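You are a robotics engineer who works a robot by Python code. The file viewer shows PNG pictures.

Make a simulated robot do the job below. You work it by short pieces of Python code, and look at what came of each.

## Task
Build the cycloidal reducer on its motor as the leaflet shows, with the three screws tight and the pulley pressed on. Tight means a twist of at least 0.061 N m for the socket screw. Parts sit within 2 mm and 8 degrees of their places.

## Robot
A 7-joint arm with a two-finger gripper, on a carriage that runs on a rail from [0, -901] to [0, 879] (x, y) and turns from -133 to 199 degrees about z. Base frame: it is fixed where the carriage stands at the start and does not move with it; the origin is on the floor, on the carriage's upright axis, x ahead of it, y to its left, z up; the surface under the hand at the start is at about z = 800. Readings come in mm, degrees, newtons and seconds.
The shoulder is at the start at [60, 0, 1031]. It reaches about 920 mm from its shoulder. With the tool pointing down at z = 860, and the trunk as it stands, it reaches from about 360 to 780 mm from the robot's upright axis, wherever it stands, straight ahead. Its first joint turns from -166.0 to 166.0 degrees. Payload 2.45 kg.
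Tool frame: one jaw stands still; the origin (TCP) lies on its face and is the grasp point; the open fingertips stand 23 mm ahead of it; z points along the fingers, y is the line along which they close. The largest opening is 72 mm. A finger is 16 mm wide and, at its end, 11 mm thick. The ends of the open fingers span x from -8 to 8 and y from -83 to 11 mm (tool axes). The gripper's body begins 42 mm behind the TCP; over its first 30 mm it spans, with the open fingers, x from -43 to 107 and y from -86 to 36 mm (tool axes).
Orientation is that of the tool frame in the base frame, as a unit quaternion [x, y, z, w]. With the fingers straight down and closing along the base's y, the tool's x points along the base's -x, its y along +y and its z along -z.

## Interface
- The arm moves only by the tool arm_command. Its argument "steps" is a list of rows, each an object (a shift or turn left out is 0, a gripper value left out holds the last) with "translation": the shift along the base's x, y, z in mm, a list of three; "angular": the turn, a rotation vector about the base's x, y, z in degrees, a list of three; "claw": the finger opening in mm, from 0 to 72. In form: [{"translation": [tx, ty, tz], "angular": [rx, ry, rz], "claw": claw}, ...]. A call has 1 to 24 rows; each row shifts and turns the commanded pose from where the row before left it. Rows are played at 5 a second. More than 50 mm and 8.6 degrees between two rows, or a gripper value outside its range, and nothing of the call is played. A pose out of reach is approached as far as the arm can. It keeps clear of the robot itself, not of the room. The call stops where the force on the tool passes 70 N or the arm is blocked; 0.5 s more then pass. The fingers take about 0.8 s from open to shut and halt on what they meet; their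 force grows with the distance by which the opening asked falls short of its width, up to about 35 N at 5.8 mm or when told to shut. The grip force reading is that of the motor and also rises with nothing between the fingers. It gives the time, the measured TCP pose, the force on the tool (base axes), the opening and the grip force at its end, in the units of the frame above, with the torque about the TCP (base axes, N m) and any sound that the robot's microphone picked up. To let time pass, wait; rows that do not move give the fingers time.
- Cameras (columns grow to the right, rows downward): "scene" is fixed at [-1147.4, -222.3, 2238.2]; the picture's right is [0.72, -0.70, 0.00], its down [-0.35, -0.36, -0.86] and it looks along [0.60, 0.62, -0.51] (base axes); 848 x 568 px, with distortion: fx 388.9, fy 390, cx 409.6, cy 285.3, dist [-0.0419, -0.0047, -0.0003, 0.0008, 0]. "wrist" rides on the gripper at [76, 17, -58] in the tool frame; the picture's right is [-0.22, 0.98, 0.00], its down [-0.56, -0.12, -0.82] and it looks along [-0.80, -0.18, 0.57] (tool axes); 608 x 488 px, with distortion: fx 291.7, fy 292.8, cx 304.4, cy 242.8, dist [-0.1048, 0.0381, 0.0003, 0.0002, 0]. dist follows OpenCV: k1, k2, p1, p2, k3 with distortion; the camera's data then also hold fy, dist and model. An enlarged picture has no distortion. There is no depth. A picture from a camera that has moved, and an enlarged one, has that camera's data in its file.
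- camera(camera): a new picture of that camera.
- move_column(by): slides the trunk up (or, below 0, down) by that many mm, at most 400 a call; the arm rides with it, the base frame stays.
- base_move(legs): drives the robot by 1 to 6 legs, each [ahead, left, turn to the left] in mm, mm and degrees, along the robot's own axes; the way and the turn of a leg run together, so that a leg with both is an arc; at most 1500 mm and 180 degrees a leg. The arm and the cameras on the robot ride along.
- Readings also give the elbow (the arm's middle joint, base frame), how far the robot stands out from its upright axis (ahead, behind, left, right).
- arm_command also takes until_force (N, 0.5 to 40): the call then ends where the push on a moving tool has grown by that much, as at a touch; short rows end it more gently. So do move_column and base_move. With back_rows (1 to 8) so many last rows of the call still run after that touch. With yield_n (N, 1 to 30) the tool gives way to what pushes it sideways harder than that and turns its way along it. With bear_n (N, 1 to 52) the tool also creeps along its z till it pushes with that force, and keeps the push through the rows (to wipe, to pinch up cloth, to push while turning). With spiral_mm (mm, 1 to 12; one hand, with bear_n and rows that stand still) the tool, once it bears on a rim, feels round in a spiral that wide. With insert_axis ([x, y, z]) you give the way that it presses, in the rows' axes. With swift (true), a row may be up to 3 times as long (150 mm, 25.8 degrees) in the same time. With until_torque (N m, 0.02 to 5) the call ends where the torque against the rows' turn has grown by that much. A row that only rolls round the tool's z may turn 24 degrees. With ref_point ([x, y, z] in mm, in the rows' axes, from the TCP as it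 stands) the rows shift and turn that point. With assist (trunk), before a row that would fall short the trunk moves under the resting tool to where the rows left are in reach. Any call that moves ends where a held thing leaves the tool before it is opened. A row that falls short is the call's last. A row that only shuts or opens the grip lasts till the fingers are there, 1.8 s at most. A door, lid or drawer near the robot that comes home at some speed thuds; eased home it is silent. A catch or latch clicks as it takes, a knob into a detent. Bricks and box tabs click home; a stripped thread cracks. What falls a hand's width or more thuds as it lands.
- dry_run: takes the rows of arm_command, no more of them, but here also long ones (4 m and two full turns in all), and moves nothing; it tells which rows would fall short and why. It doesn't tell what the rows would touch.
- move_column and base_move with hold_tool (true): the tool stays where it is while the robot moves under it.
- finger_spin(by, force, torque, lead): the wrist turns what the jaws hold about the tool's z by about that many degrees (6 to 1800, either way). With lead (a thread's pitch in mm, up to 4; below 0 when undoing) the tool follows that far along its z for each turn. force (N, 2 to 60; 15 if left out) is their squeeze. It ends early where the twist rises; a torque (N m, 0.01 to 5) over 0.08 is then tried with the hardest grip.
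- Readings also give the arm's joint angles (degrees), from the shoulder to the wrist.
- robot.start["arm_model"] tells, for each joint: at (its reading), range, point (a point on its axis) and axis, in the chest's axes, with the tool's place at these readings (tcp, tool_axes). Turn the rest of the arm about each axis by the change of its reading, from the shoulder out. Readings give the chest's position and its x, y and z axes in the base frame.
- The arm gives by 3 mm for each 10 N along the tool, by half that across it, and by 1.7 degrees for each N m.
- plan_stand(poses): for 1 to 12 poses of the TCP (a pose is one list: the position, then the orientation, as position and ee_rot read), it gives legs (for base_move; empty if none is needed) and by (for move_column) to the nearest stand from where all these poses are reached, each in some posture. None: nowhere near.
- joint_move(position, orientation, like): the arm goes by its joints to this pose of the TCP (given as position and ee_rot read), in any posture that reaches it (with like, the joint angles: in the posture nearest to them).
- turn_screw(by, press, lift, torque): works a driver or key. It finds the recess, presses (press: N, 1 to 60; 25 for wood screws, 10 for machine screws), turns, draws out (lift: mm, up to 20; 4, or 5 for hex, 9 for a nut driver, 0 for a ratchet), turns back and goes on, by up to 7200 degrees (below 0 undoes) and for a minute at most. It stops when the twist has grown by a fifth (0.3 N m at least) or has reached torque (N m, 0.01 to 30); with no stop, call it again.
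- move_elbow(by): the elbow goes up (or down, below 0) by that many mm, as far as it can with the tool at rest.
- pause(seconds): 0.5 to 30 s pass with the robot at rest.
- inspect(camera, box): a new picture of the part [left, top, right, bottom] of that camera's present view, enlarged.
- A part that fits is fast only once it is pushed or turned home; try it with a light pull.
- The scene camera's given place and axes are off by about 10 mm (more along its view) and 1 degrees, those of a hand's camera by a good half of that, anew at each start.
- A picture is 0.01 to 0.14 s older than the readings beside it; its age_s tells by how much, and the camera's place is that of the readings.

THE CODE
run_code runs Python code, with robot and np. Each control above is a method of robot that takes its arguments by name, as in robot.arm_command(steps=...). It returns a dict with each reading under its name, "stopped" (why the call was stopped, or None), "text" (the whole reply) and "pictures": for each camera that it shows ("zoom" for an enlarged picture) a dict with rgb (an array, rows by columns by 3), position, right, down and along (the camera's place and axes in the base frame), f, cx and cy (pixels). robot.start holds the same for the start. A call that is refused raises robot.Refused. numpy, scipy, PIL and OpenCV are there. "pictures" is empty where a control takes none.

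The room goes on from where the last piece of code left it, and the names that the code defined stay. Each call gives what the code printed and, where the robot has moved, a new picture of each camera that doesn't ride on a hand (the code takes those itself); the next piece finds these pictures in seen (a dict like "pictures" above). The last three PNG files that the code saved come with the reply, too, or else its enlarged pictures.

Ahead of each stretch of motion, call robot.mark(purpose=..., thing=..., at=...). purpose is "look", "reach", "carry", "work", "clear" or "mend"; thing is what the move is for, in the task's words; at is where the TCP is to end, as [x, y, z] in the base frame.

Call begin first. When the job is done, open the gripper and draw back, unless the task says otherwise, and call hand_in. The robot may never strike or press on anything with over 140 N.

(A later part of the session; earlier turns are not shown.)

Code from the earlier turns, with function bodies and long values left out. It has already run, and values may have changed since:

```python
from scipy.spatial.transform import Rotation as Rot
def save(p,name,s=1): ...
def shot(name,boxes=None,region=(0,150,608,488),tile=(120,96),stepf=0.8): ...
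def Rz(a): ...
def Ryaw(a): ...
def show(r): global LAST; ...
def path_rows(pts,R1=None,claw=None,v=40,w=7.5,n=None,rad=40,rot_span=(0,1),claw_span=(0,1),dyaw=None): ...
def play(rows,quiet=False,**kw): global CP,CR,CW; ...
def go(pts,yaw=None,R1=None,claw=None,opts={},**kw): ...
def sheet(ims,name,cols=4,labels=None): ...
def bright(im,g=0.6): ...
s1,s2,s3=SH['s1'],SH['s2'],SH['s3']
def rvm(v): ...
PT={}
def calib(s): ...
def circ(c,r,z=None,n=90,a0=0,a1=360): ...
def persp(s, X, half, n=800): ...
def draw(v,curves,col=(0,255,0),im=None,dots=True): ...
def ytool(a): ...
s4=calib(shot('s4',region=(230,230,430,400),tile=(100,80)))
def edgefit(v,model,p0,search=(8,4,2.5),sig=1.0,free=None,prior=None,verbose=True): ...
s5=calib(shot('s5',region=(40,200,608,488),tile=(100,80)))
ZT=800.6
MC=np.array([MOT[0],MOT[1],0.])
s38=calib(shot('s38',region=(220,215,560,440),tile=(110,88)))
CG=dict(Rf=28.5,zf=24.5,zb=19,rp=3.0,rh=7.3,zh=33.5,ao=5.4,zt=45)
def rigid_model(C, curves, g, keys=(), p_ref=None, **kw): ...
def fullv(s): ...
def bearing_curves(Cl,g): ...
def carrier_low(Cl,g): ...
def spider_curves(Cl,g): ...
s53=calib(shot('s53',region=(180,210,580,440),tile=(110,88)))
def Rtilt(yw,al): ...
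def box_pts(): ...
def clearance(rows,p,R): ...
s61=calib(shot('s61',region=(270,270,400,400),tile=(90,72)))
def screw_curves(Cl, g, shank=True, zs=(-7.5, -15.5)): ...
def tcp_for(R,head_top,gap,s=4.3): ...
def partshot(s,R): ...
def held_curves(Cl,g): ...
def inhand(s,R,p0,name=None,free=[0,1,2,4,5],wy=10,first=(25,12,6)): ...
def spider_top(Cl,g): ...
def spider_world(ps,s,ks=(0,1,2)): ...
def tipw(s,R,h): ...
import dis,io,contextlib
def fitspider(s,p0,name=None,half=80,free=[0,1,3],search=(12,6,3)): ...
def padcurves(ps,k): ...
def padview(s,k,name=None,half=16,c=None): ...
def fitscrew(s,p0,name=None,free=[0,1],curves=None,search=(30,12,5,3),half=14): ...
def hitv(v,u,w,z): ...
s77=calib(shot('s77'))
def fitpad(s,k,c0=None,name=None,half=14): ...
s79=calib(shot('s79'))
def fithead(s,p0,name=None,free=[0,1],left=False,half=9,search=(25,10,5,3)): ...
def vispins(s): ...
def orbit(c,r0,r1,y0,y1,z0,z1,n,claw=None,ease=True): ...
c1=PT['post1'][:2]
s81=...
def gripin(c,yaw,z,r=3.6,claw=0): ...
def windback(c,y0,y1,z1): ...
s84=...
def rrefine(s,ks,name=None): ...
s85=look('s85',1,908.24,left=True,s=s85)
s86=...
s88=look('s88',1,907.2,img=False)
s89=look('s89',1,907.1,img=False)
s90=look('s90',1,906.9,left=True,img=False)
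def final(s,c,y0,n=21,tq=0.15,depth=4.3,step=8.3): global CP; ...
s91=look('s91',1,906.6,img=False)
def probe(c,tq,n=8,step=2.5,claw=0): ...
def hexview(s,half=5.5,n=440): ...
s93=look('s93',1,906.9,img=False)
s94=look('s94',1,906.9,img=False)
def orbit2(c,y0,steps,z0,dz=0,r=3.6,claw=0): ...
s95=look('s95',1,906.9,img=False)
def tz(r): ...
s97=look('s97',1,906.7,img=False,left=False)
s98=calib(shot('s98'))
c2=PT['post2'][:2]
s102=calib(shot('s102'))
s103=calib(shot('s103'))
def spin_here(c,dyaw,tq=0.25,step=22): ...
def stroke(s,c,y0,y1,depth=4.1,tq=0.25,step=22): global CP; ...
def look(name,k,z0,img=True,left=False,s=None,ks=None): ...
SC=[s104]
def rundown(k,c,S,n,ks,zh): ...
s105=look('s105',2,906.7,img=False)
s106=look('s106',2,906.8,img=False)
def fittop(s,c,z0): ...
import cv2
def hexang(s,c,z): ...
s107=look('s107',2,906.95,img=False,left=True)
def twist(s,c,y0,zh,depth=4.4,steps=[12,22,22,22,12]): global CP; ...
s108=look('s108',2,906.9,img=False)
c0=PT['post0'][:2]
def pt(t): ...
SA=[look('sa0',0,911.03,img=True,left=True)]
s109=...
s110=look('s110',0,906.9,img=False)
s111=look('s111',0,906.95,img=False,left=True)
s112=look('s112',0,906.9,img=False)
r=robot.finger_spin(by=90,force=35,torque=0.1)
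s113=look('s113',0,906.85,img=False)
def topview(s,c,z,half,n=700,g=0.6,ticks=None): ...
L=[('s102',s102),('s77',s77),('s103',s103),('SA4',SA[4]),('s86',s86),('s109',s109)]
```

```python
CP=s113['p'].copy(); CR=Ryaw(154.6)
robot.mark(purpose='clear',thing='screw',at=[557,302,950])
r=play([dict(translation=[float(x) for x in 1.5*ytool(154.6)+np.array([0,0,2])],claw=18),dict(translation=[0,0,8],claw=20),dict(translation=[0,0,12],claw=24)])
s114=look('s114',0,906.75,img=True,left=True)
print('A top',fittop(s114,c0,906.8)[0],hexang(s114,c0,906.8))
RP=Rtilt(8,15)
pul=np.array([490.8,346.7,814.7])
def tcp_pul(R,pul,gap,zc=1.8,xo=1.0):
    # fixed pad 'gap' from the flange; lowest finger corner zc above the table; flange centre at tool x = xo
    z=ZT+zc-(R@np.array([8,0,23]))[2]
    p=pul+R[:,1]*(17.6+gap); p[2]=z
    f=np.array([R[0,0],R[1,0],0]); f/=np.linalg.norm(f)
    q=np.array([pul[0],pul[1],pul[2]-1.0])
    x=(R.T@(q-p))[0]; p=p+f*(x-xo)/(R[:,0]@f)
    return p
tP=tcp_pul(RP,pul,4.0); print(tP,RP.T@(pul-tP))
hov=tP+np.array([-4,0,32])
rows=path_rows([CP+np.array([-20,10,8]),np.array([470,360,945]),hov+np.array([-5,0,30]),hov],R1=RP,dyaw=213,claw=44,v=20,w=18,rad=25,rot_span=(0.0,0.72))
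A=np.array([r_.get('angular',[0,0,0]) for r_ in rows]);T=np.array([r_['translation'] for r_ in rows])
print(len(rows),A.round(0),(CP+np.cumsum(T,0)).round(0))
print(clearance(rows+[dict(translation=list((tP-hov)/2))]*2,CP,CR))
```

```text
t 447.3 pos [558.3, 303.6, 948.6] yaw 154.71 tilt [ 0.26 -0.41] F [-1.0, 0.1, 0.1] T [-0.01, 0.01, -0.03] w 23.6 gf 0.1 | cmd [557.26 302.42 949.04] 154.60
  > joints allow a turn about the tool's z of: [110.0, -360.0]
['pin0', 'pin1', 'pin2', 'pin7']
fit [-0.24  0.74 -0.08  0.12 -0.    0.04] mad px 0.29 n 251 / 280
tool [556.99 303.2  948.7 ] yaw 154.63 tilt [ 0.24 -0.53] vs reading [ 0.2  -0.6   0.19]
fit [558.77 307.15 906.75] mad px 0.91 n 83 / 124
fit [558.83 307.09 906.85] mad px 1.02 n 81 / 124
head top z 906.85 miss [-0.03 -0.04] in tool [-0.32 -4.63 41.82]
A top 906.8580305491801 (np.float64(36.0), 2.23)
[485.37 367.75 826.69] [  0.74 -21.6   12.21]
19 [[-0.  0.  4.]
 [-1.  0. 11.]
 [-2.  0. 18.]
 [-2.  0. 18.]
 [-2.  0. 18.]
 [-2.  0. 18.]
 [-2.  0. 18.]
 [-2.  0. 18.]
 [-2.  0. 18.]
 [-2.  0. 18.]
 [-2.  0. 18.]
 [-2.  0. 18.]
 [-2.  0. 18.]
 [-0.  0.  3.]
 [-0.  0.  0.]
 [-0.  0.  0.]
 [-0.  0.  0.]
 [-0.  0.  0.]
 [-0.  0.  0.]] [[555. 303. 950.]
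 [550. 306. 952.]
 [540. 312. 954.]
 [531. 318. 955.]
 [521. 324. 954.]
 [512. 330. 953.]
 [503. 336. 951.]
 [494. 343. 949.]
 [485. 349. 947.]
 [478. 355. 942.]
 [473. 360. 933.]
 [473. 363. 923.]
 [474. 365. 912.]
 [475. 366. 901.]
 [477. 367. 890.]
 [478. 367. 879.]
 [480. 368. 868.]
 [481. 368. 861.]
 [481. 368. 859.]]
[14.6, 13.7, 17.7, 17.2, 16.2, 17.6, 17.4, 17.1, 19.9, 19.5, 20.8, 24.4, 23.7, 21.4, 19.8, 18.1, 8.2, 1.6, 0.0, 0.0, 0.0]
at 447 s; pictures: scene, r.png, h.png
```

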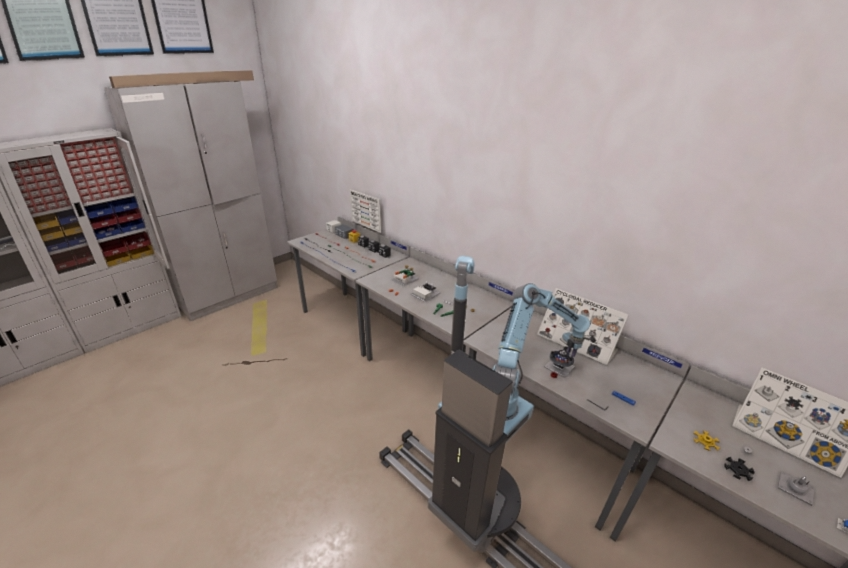

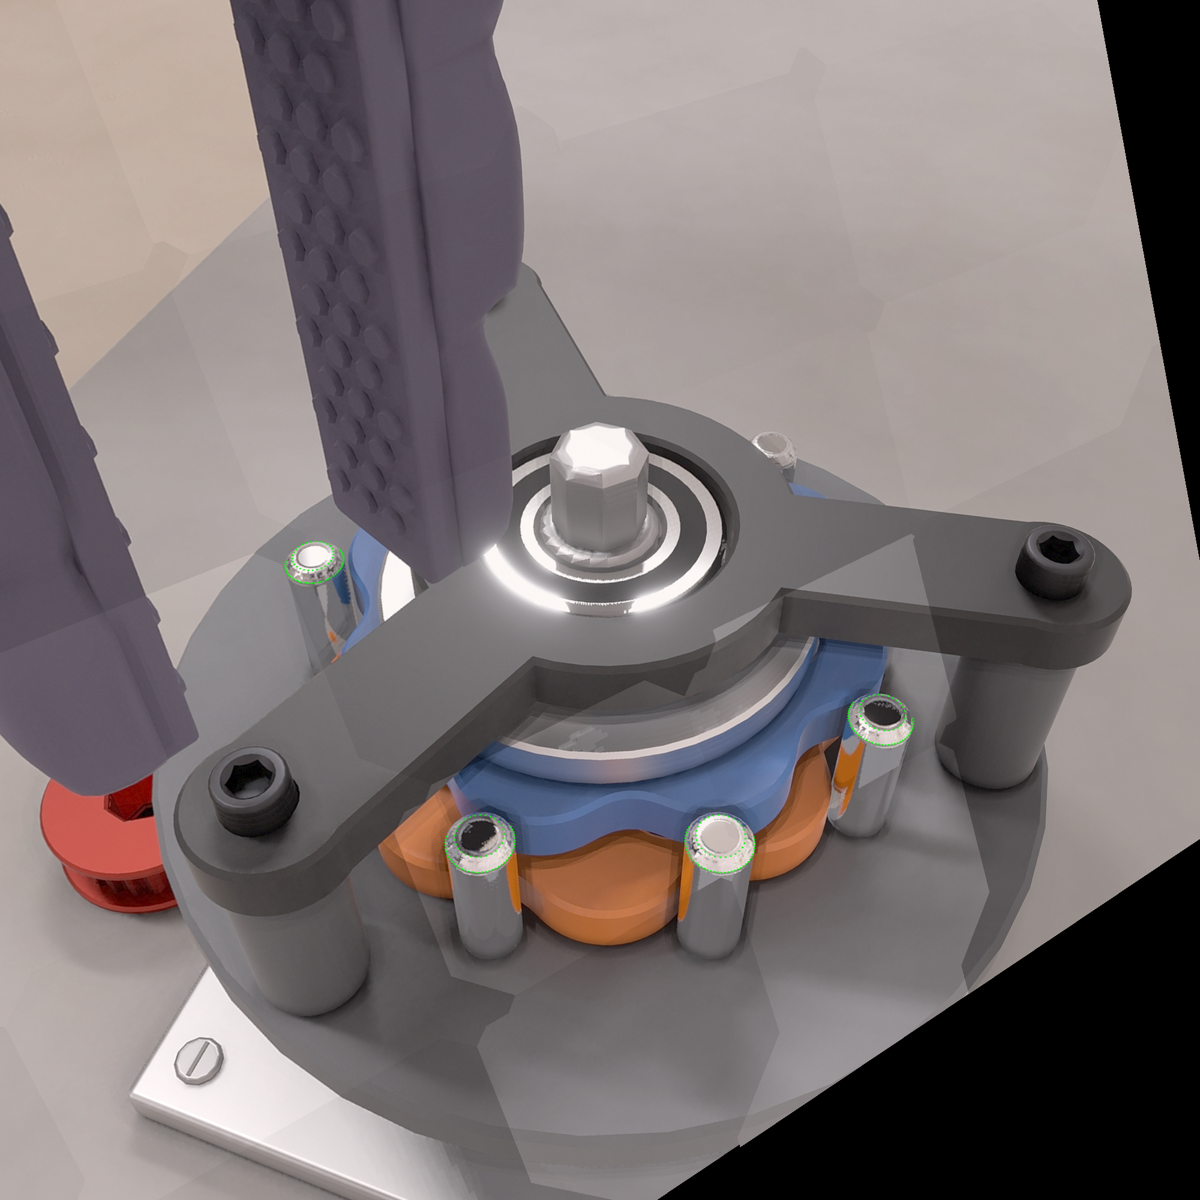

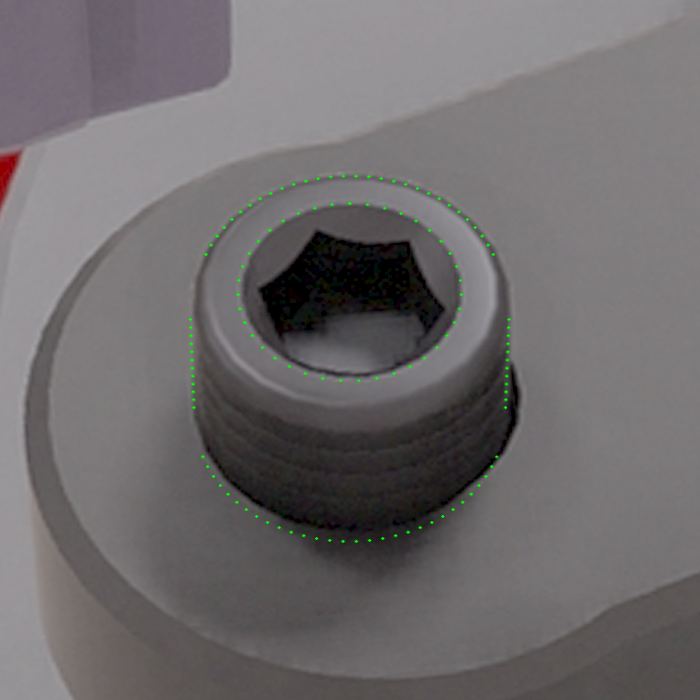

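```python
def obst():
    P=[]
    def cyl(c,r,z0,z1,fill=False):
        for z in np.arange(z0,z1+0.1,max(1,(z1-z0)/np.ceil((z1-z0)/2))):
            n=int(2*np.pi*r/1.5); a=np.linspace(0,2*np.pi,n,endpoint=False)
            P.append(np.c_[c[0]+r*np.cos(a),c[1]+r*np.sin(a),np.full(n,z)])
    cyl(MC,66,859,867.5); 
    for r_ in (60,54,48): cyl(MC,r_,866,867.5)
    cyl(MC,39,867,885); cyl(MC,29,885,893); cyl(MC,25,893,902.2); cyl(MC,7.5,902,914.3)
    for i in range(9): cyl(PT['pin%d'%i],4,867,888.7)
    for k in range(3):
        c=PT['post%d'%k]; cyl(c,7.3,867,894); cyl(c,10,894,902.2); cyl(c,4.2,902,907.2)
        for t in (0.5,0.65,0.8): cyl(np.array(MC[:2])+(c[:2]-np.array(MC[:2]))*t,9.5,894,902.2)
    y=np.arange(299,419,2.); P.append(np.c_[np.full(len(y),517.),y,np.full(len(y),809.)])
    return np.vstack(P)
OB=obst()
def clear2(p,R,w):
    Q=(OB-p)@R
    def box(lo,hi): return np.linalg.norm(np.maximum(np.maximum(np.array(lo)-Q,Q-np.array(hi)),0),axis=1).min()
    return round(box([-43,-86,-72],[107,36,-42]),1), round(box([-50,-90,-140],[110,50,-72]),1), round(min(box([-8,0,-42],[8,15,23]),box([-8,-w-15,-42],[8,-w,23])),1)
for al in (12,15,18,20):
    for yw in (0,8,15):
        R_=Rtilt(yw,al); t=tcp_pul(R_,pul,4.0); t0=tcp_pul(R_,pul,0.0)
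        print(al,yw,[clear2(t+np.array([0,0,dz]),R_,44) for dz in (0,15,30,45)],clear2(t0,R_,36), round((t+R_@np.array([107,0,-42]))[2]-ZT))
```

```text
12 0 [(np.float64(6.7), np.float64(10.7), np.float64(15.7)), (np.float64(10.2), np.float64(21.5), np.float64(18.2)), (np.float64(10.9), np.float64(33.8), np.float64(15.1)), (np.float64(21.3), np.float64(47.7), np.float64(12.1))] (np.float64(6.7), np.float64(10.7), np.float64(15.7)) 45
12 8 [(np.float64(6.8), np.float64(17.2), np.float64(10.7)), (np.float64(12.5), np.float64(26.0), np.float64(15.5)), (np.float64(17.5), np.float64(37.4), np.float64(18.2)), (np.float64(25.8), np.float64(50.3), np.float64(15.2))] (np.float64(6.8), np.float64(17.2), np.float64(11.2)) 45
12 15 [(np.float64(6.7), np.float64(14.3), np.float64(6.5)), (np.float64(12.0), np.float64(24.2), np.float64(13.2)), (np.float64(14.6), np.float64(35.7), np.float64(15.6)), (np.float64(23.8), np.float64(49.0), np.float64(12.5))] (np.float64(6.7), np.float64(14.3), np.float64(7.5)) 45
15 0 [(np.float64(8.6), np.float64(15.9), np.float64(15.2)), (np.float64(13.3), np.float64(26.2), np.float64(19.5)), (np.float64(14.7), np.float64(37.8), np.float64(15.7)), (np.float64(25.0), np.float64(51.1), np.float64(11.8))] (np.float64(8.6), np.float64(15.9), np.float64(15.2)) 39
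15 8 [(np.float64(8.8), np.float64(22.5), np.float64(10.2)), (np.float64(16.2), np.float64(30.7), np.float64(16.0)), (np.float64(21.3), np.float64(42.0), np.float64(18.7)), (np.float64(29.4), np.float64(54.3), np.float64(14.9))] (np.float64(8.8), np.float64(22.5), np.float64(10.7)) 39
15 15 [(np.float64(8.7), np.float64(19.6), np.float64(6.1)), (np.float64(15.7), np.float64(28.6), np.float64(13.8)), (np.float64(18.4), np.float64(40.0), np.float64(16.1)), (np.float64(27.3), np.float64(52.8), np.float64(12.2))] (np.float64(8.7), np.float64(19.6), np.float64(7.1)) 39
18 0 [(np.float64(10.7), np.float64(21.2), np.float64(14.8)), (np.float64(16.8), np.float64(30.5), np.float64(19.8)), (np.float64(18.5), np.float64(41.9), np.float64(16.1)), (np.float64(28.3), np.float64(54.7), np.float64(11.5))] (np.float64(10.7), np.float64(21.2), np.float64(14.8)) 33
18 8 [(np.float64(10.9), np.float64(27.8), np.float64(9.7)), (np.float64(20.0), np.float64(35.4), np.float64(16.4)), (np.float64(25.1), np.float64(46.5), np.float64(19.1)), (np.float64(33.0), np.float64(58.2), np.float64(14.6))] (np.float64(10.9), np.float64(27.8), np.float64(10.3)) 33
18 15 [(np.float64(10.7), np.float64(24.9), np.float64(5.7)), (np.float64(19.5), np.float64(33.1), np.float64(14.4)), (np.float64(22.2), np.float64(44.4), np.float64(16.5)), (np.float64(30.8), np.float64(56.6), np.float64(11.9))] (np.float64(10.7), np.float64(24.9), np.float64(6.6)) 33
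20 0 [(np.float64(12.1), np.float64(24.7), np.float64(14.5)), (np.float64(19.2), np.float64(33.4), np.float64(20.1)), (np.float64(21.1), np.float64(44.7), np.float64(16.4)), (np.float64(30.5), np.float64(57.1), np.float64(11.3))] (np.float64(12.1), np.float64(24.7), np.float64(14.5)) 29
20 8 [(np.float64(12.4), np.float64(31.3), np.float64(9.5)), (np.float64(22.6), np.float64(38.5), np.float64(16.8)), (np.float64(27.6), np.float64(49.4), np.float64(19.3)), (np.float64(35.4), np.float64(60.9), np.float64(14.3))] (np.float64(12.4), np.float64(31.3), np.float64(10.0)) 29
20 15 [(np.float64(12.2), np.float64(28.4), np.float64(5.4)), (np.float64(22.1), np.float64(36.2), np.float64(14.8)), (np.float64(24.7), np.float64(47.4), np.float64(16.8)), (np.float64(33.1), np.float64(59.1), np.float64(11.7))] (np.float64(12.2), np.float64(28.4), np.float64(6.4)) 29
at 447 s; pictures: none, as the robot has not moved
```

```python
RP=Rtilt(5,15)
tP=tcp_pul(RP,pul,4.0); hov=tP+np.array([-1,0,24])
CP=s114['p'].copy()
rows=path_rows([CP+np.array([-20,10,8]),np.array([472,360,945]),hov+np.array([-6,0,30]),hov],R1=RP,dyaw=210,claw=44,v=20,w=18,rad=25,rot_span=(0.0,0.72))
p=CP.copy();R_=CR.copy();cl=[]
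for r_ in rows:
    p=p+np.array(r_['translation']); R_=Rot.from_rotvec(np.radians(r_.get('angular',[0,0,0]))).as_matrix()@R_; cl.append(min(clear2(p,R_,44)))
print(np.array(cl)); d=robot.dry_run(steps=rows)['text']; print(d)
if min(cl)>8 and d.startswith('every'):
    robot.mark(purpose='reach',thing='pulley',at=[float(x) for x in tP])
    r=play(rows,swift=True)
    s115=calib(shot('s115'))
    print(s115['p'])
    save(persp(s115,np.array([495,347,812]),50,1100),'a.png')
```

```text
[11.7 12.5 24.8 28.1 31.9 38.1 44.2 45.4 48.5 47.8 45.  36.1 27.8 21.3
 18.8 18.6 19.5 19.4 18.8]
every row is in reach
t 451.4 pos [486.4, 368.0, 850.2] yaw 5.10 tilt [14.6   1.44] F [-0.8, 0.4, 1.3] T [-0.02, -0.01, -0.01] w 43.6 gf 0.0 | cmd [485.48 368.   850.69] 5.00
  > joints allow a turn about the tool's z of: [260.0, -350.0]
[485.69 367.67 849.92]
at 451 s; pictures: scene, a.png
```

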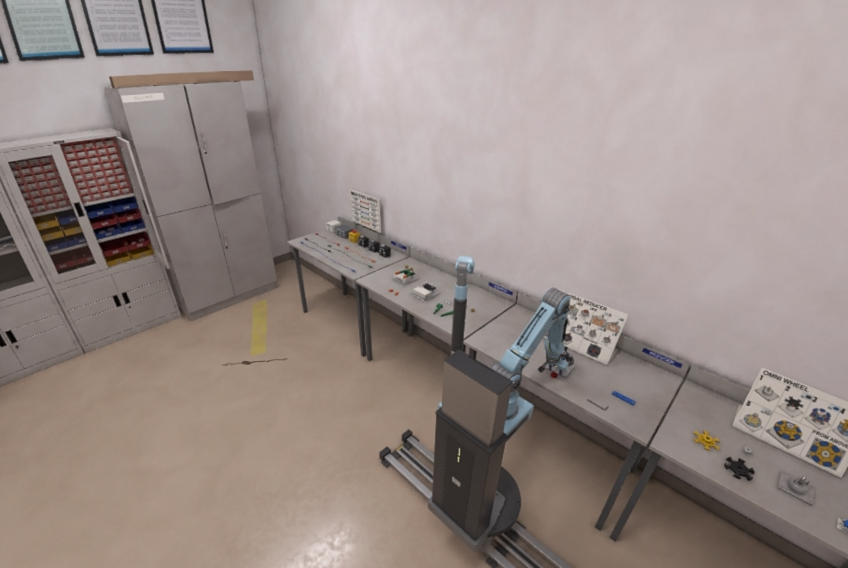

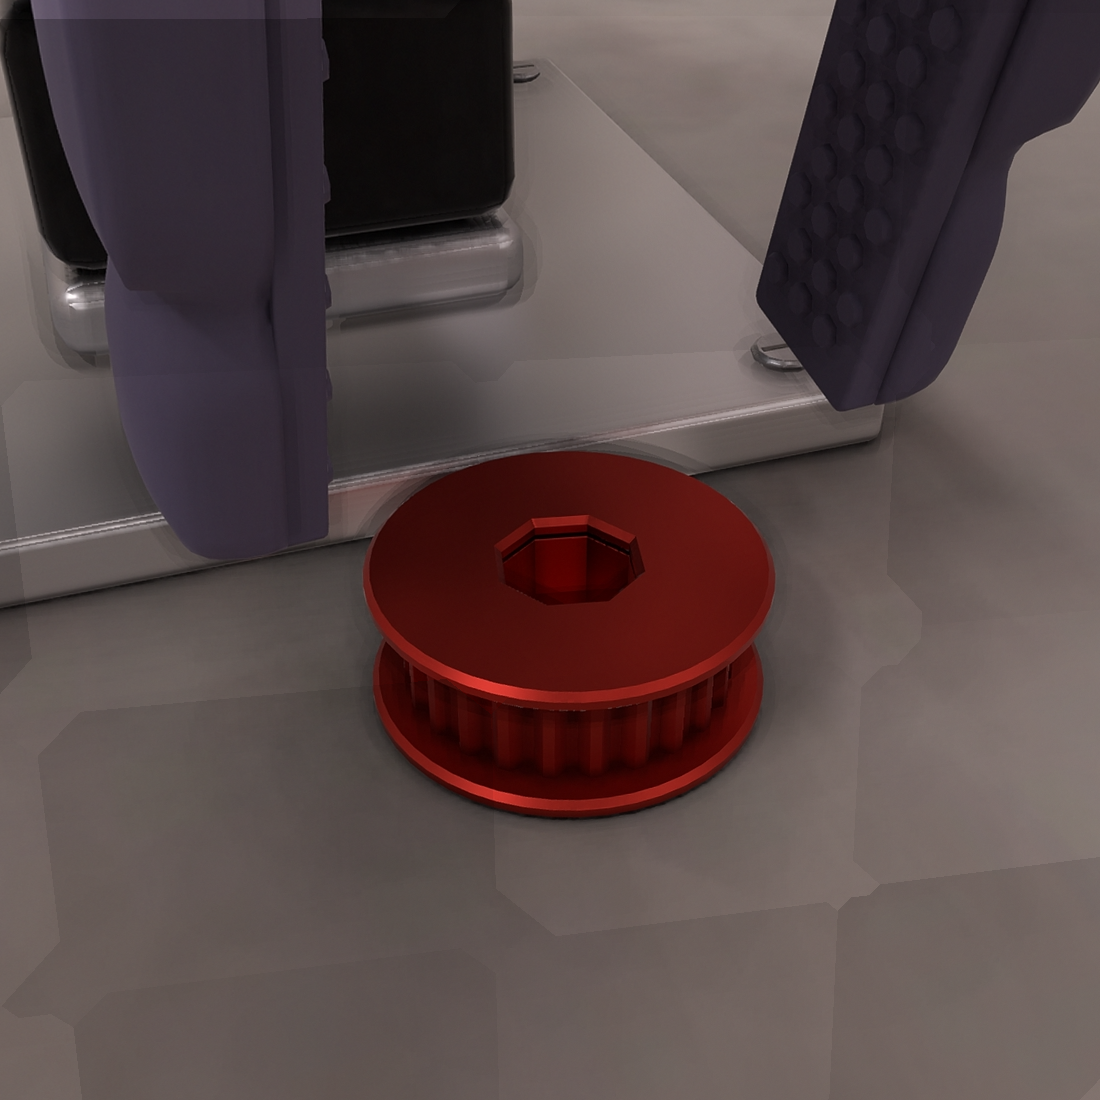

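```python
PG=dict(rt=17.3,ro=17.8,ao=6.25,zb=12.4,ch=0.5)
def octa(a,z,n=6,ks=range(8)):
    out=[]
    for k in ks:
        th=np.radians(45*k); e=np.array([np.cos(th),np.sin(th),0]); t=np.array([-e[1],e[0],0])
        out.append(np.array([e*a+t*u+np.array([0,0,z]) for u in np.linspace(-0.8,0.8,n)*a*np.tan(np.pi/8)]))
    return out
def pulley_curves(Cl,g,held=False):
    a=np.degrees(np.arctan2(Cl[1],Cl[0])); o=np.zeros(2)
    if held:
        cs=[circ(o,g['rt'],0,n=40,a0=a-35,a1=a+60),circ(o,g['rt'],0,n=30,a0=a+140,a1=a+205),circ(o,g['rt'],-g['zb'],n=40,a0=a-35,a1=a+55),circ(o,g['ro'],-g['zb']-g['ch'],n=40,a0=a-35,a1=a+55)]
    else:
        cs=[circ(o,g['rt'],0,n=60,a0=a-60,a1=a+60),circ(o,g['rt'],0,n=40,a0=a+140,a1=a+220),circ(o,g['ro'],-g['ch'],n=60,a0=a-95,a1=a+95),circ(o,g['rt'],-g['zb'],n=40,a0=a-55,a1=a+55),circ(o,g['ro'],-g['zb']-g['ch'],n=40,a0=a-75,a1=a+75)]
    return cs+octa(g['ao'],0)
def pulley_held(Cl,g): return pulley_curves(Cl,g,True)
def fitpul(s,p0,free=[0,1,3],keys=(),name=None,curves=pulley_curves,search=(25,10,5,3),half=26):
    p0=np.array(p0,float)
    v=persp(s,p0[:3]-np.array([0,0,6]),half,1300); v['rgb']=bright(v['rgb'],0.55)
    m=rigid_model(s['C'],curves,PG,keys=keys,p_ref=p0[:6])
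    p=edgefit(v,m,p0,free=free,search=search)
    if name: save(draw(v,m(p)),name)
    return p
pP=fitpul(s115,[490.8,346.7,814.7,-12.5,0,0],name='a.png')
ks_=('rt','ro','ao','zb')
pP2=fitpul(s115,list(pP)+[PG[k] for k in ks_],free=[0,1,3,6,7,8,9],keys=ks_,name='b.png',search=(8,5,3))
```

```text
fit [489.83 347.01 814.7  -11.54   0.     0.  ] mad px 0.70 n 202 / 288
fit [489.84 347.03 814.7  -12.33   0.     0.    17.3   17.99   6.33  11.95] mad px 0.48 n 283 / 288
at 451 s; pictures: a.png, b.png
```

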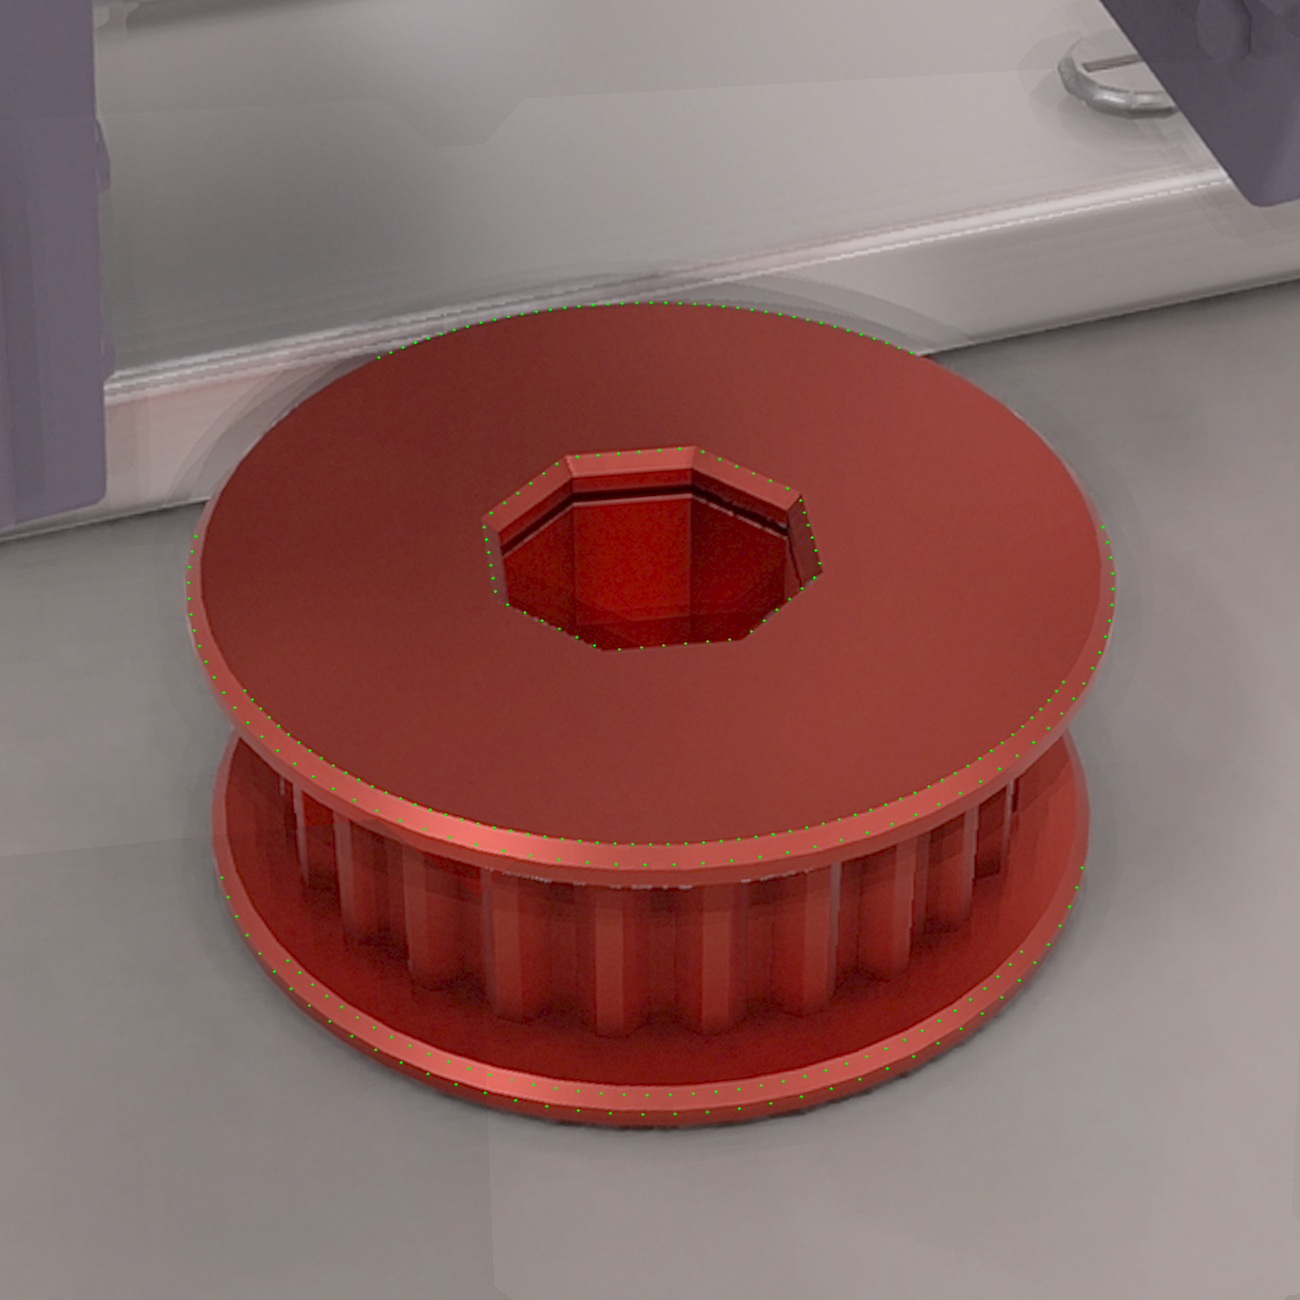

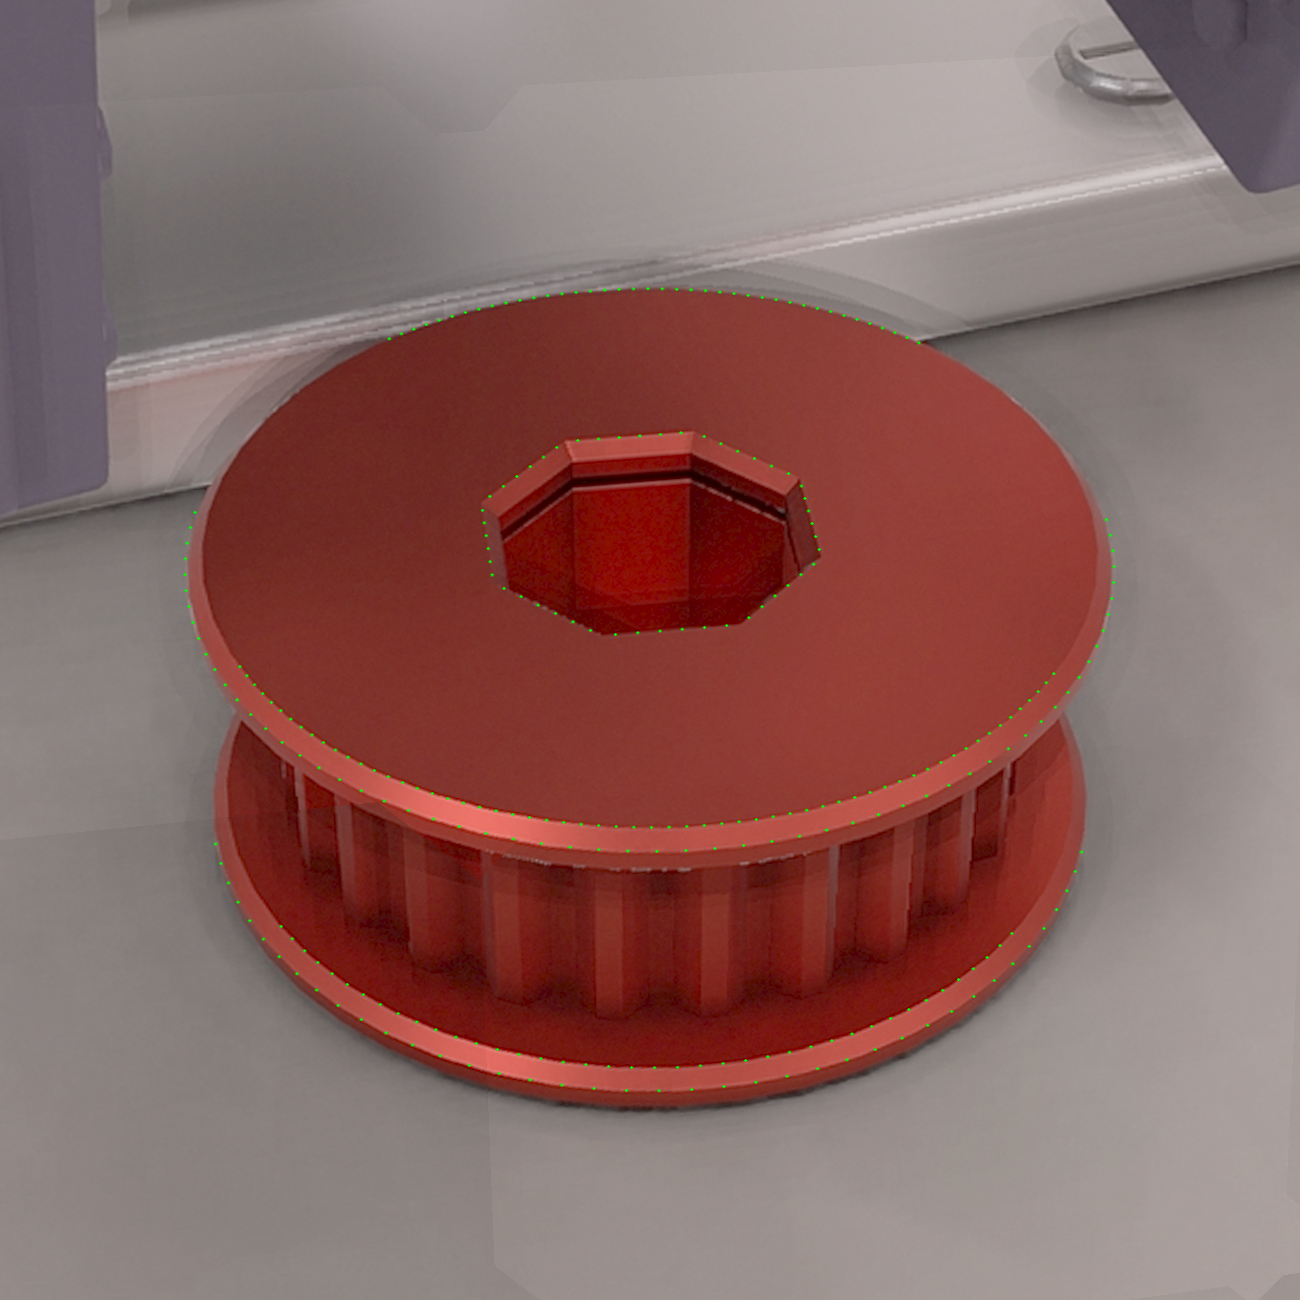

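```python
PG.update(rt=17.35,ro=17.96,ao=6.33,zb=12.0,ch=0.6)
pP=fitpul(s115,pP2[:6],free=[0,1,2,3],search=(6,3))
tP=tcp_pul(RP,np.array([489.84,347.03,814.7]),3.6,zc=1.8,xo=2.5); print(tP)
CP=s115['p'].copy()
r=go([np.array([tP[0],tP[1],tP[2]+14]),tP],v=5,rad=4,opts=dict(until_force=8))
s116=calib(shot('s116'))
pP=fitpul(s116,pP,free=[0,1,3],curves=pulley_held,search=(50,25,10,5))
pP=fitpul(s116,pP,free=[0,1,2,3],curves=pulley_held,name='a.png',search=(6,3))
print('tool',s116['Rt'].T@(pP[:3]-s116['p']),'corner above table',(s116['p']+s116['Rt']@np.array([8,0,23]))[2]-(pP[2]-14))
```

```text
fit [490.12 346.92 814.48 -12.29   0.     0.  ] mad px 0.48 n 288 / 288
[487.1  368.07 826.69]
t 453.2 pos [489.1, 368.5, 828.3] yaw 5.10 tilt [14.6   1.44] F [-0.1, 0.4, 0.5] T [0.03, -0.02, 0.02] w 43.6 gf 0.1 | cmd [487.1  368.07 826.69] 5.00
  > joints allow a turn about the tool's z of: [260.0, -340.0]
fit [490.2  347.27 814.48 -12.01   0.     0.  ] mad px 0.65 n 198 / 198
fit [489.87 347.42 814.74 -12.37   0.     0.  ] mad px 0.31 n 198 / 198
tool [  3.47 -21.03  12.98] corner above table 3.2193787663305784
at 453 s; pictures: scene, a.png
```

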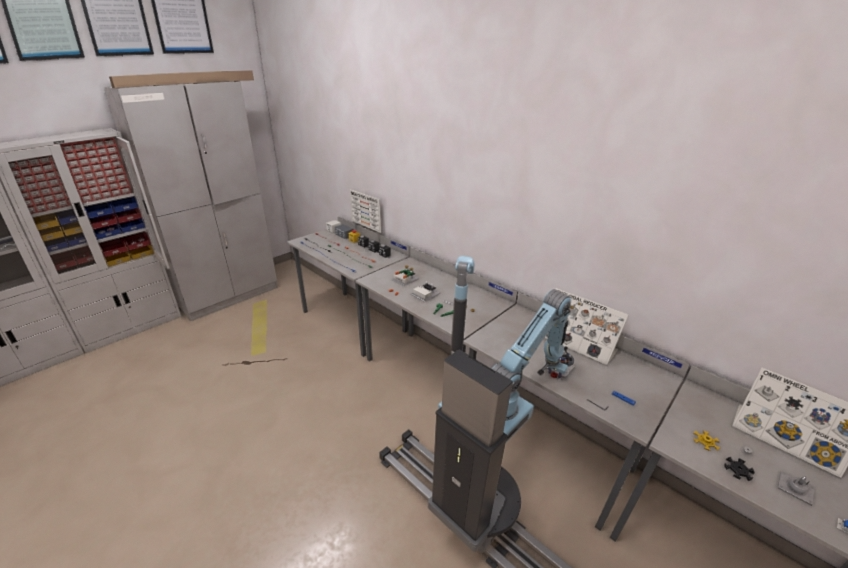

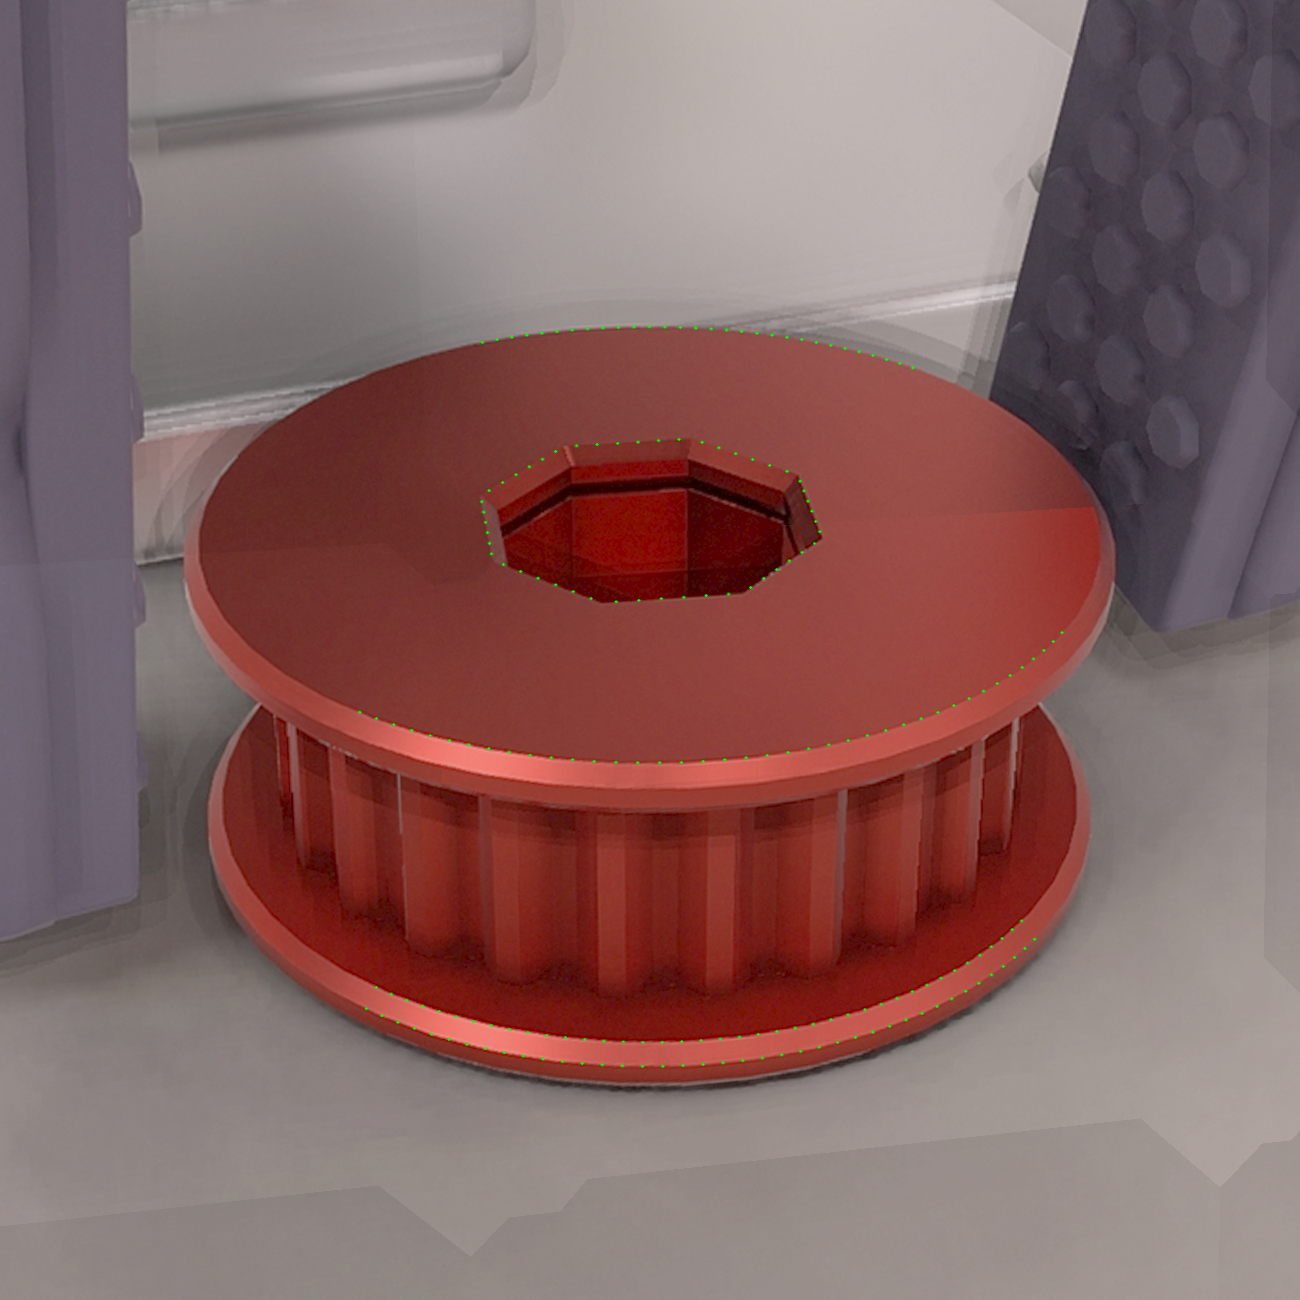

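```python
CP=s116['p'].copy()
d=s116['Rt']@np.array([1.6,-2.3,1.0])
r=play([dict(translation=[float(x) for x in d*0.6]),dict(translation=[float(x) for x in d*0.4]),dict(),dict(claw=0),dict(claw=0),dict(claw=0)])
s117=calib(shot('s117'))
RSP=s117['Rt'].copy()
def inhandP(s,R,h0,name=None,search=(25,10,5,3)):
    t=partshot(s,R)
    return fitpul(t,h0,free=[0,1,2,3,4,5],curves=pulley_held,name=name,search=search)
h0=np.r_[RSP@np.array([1.8,-17.6,12.0]),-12.3,0,0]
t=partshot(s117,RSP)
h=fitpul(t,h0,free=[0,1],curves=pulley_held,search=(50,25,10))
hP=inhandP(s117,RSP,h,'h.png',search=(12,6,3))
print(RSP.T@hP[:3])
```

```text
t 454.9 pos [486.2, 365.3, 826.5] yaw 5.10 tilt [14.6   1.44] F [-0.3, 0.8, 0.1] T [0.02, 0.02, 0.0] w 34.2 gf 35.1 | cmd [486.97 365.93 826.86] 5.00
  > mean force: [-0.09, 0.1, -0.17]
  > joints allow a turn about the tool's z of: [260.0, -340.0]
fit [  4.04 -16.95 -12.1  -12.3    0.     0.  ] mad px 1.24 n 195 / 198
fit [  3.54 -16.72 -11.72 -12.36   0.09   0.08] mad px 0.28 n 196 / 198
[  0.99 -16.99  11.82]
at 455 s; pictures: scene, h.png
```

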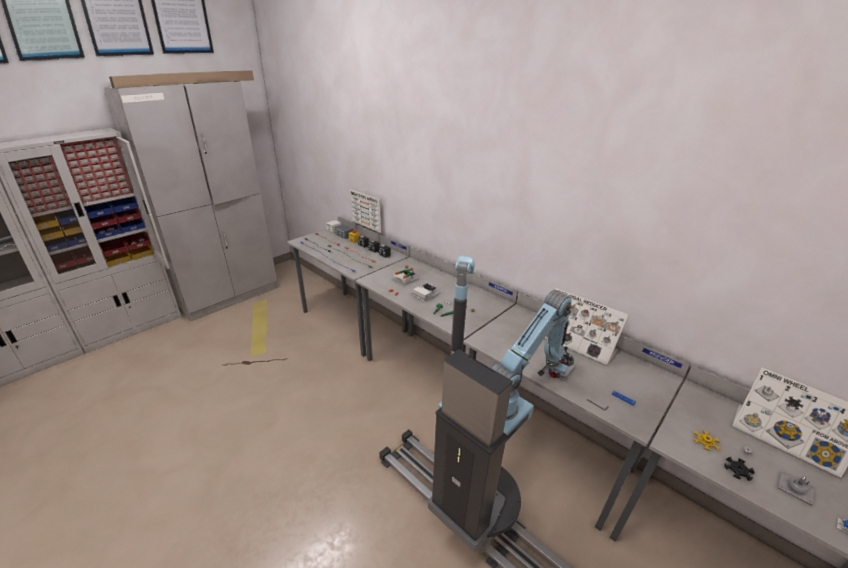

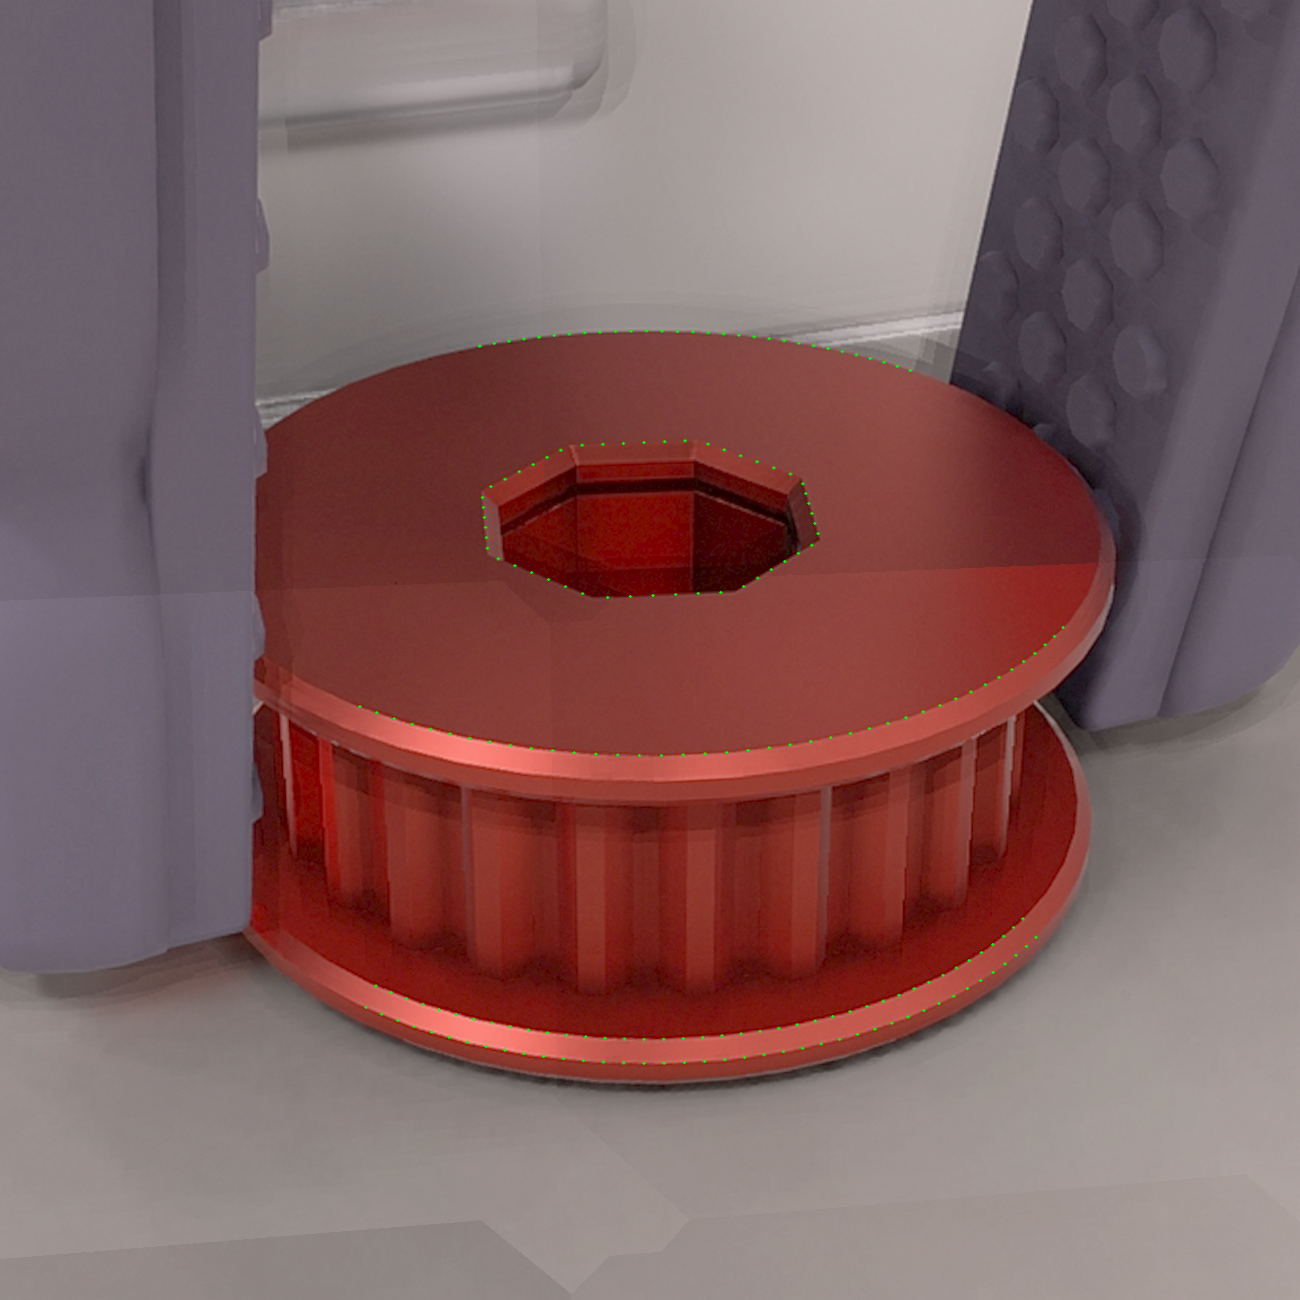

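```python
STUB=np.array([MC[0],MC[1]-0.35,914.3]); SANG=1.2
dyw=SANG-hP[3]; RQ=Rz(dyw)@RP; print(dyw)
off=Rz(dyw)@hP[:3]-np.array([0,0,14])
tQ=STUB+np.array([0,0,5.5])-off; print(tQ)
p0=CP.copy()
rows=path_rows([p0+np.array([-3,0,6]),p0+np.array([-10,0,45]),np.array([478,367,962]),np.array([tQ[0],tQ[1],962]),tQ],R1=RQ,v=22,rad=22,rot_span=(0.45,0.85))
p=CP.copy();R_=CR.copy();cl=[];cp=[]
for r_ in rows:
    p=p+np.array(r_['translation']); R_=Rot.from_rotvec(np.radians(r_.get('angular',[0,0,0]))).as_matrix()@R_; cl.append(min(clear2(p,R_,36)))
    X=p+R_@(RSP.T@hP[:3]); Q=OB-X
    cp.append(round(np.hypot(np.maximum(np.hypot(Q[:,0],Q[:,1])-18,0),np.maximum(np.maximum(Q[:,2],-14-Q[:,2]),0)).min(),1))
print(len(rows),np.array(cl),np.array(cp)); d=robot.dry_run(steps=rows)['text']; print(d)
```

```text
13.555053992253308
[570.31 373.89 945.52]
13 [13.2 21.  22.8 21.2 29.6 46.1 52.6 48.  37.6 30.8 24.9 14.9 11.8] [10.1 15.9 13.3 13.3 20.1 38.4 48.9 46.6 34.6 22.4 19.6  9.9  5.5]
every row is in reach
at 455 s; pictures: scene
```

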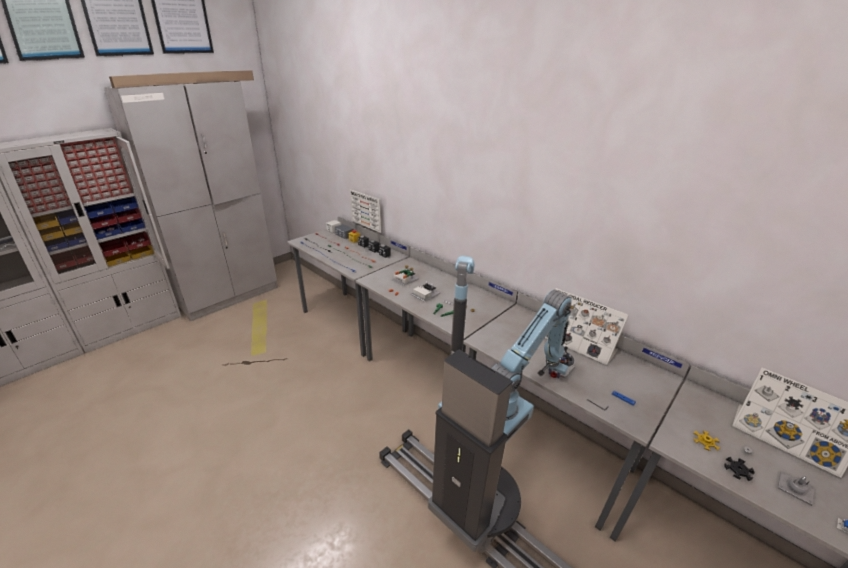

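```python
robot.mark(purpose='carry',thing='pulley',at=[float(tQ[0]),float(tQ[1]),float(tQ[2]-12)])
r=play(rows)
def lookP(name,img=True,ks=None):
    global hP
    s=calib(shot(name)); ks=ks or vispins(s); print(ks); rrefine(s,ks,name='r.png' if img else None)
    hP=inhandP(s,RSP,hP,'h.png',search=(20,10,5,3))
    M=s['Rt']@RSP.T
    Rp=M@rvm(np.array([hP[4],hP[5],0]))@Rz(hP[3])
    topc=s['p']+M@hP[:3]; bot=topc+Rp@np.array([0,0,-14])
    s['Rp']=Rp; s['bot']=bot; s['topc']=topc
    print('in tool',RSP.T@hP[:3],'| top',topc,'bottom-stub',bot-STUB,'angle',np.degrees(np.arctan2(Rp[1,0],Rp[0,0])),'axis tilt',np.degrees(Rp[:2,2]))
    return s
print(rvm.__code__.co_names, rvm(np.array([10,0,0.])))
s118=lookP('s118')
```

```text
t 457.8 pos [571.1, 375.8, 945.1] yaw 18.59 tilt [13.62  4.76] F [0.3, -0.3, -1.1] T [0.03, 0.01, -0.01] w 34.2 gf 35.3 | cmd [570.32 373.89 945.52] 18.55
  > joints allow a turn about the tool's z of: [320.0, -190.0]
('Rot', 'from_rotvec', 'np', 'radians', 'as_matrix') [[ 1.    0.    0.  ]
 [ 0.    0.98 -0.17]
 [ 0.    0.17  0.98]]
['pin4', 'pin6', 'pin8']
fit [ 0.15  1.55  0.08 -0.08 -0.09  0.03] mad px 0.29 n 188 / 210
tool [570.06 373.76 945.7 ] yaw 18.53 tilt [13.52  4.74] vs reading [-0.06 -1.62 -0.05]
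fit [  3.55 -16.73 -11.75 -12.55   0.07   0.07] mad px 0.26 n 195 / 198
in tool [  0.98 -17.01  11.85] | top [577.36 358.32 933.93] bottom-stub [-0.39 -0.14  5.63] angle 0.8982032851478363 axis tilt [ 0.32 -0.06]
at 458 s; pictures: scene, r.png, h.png
```

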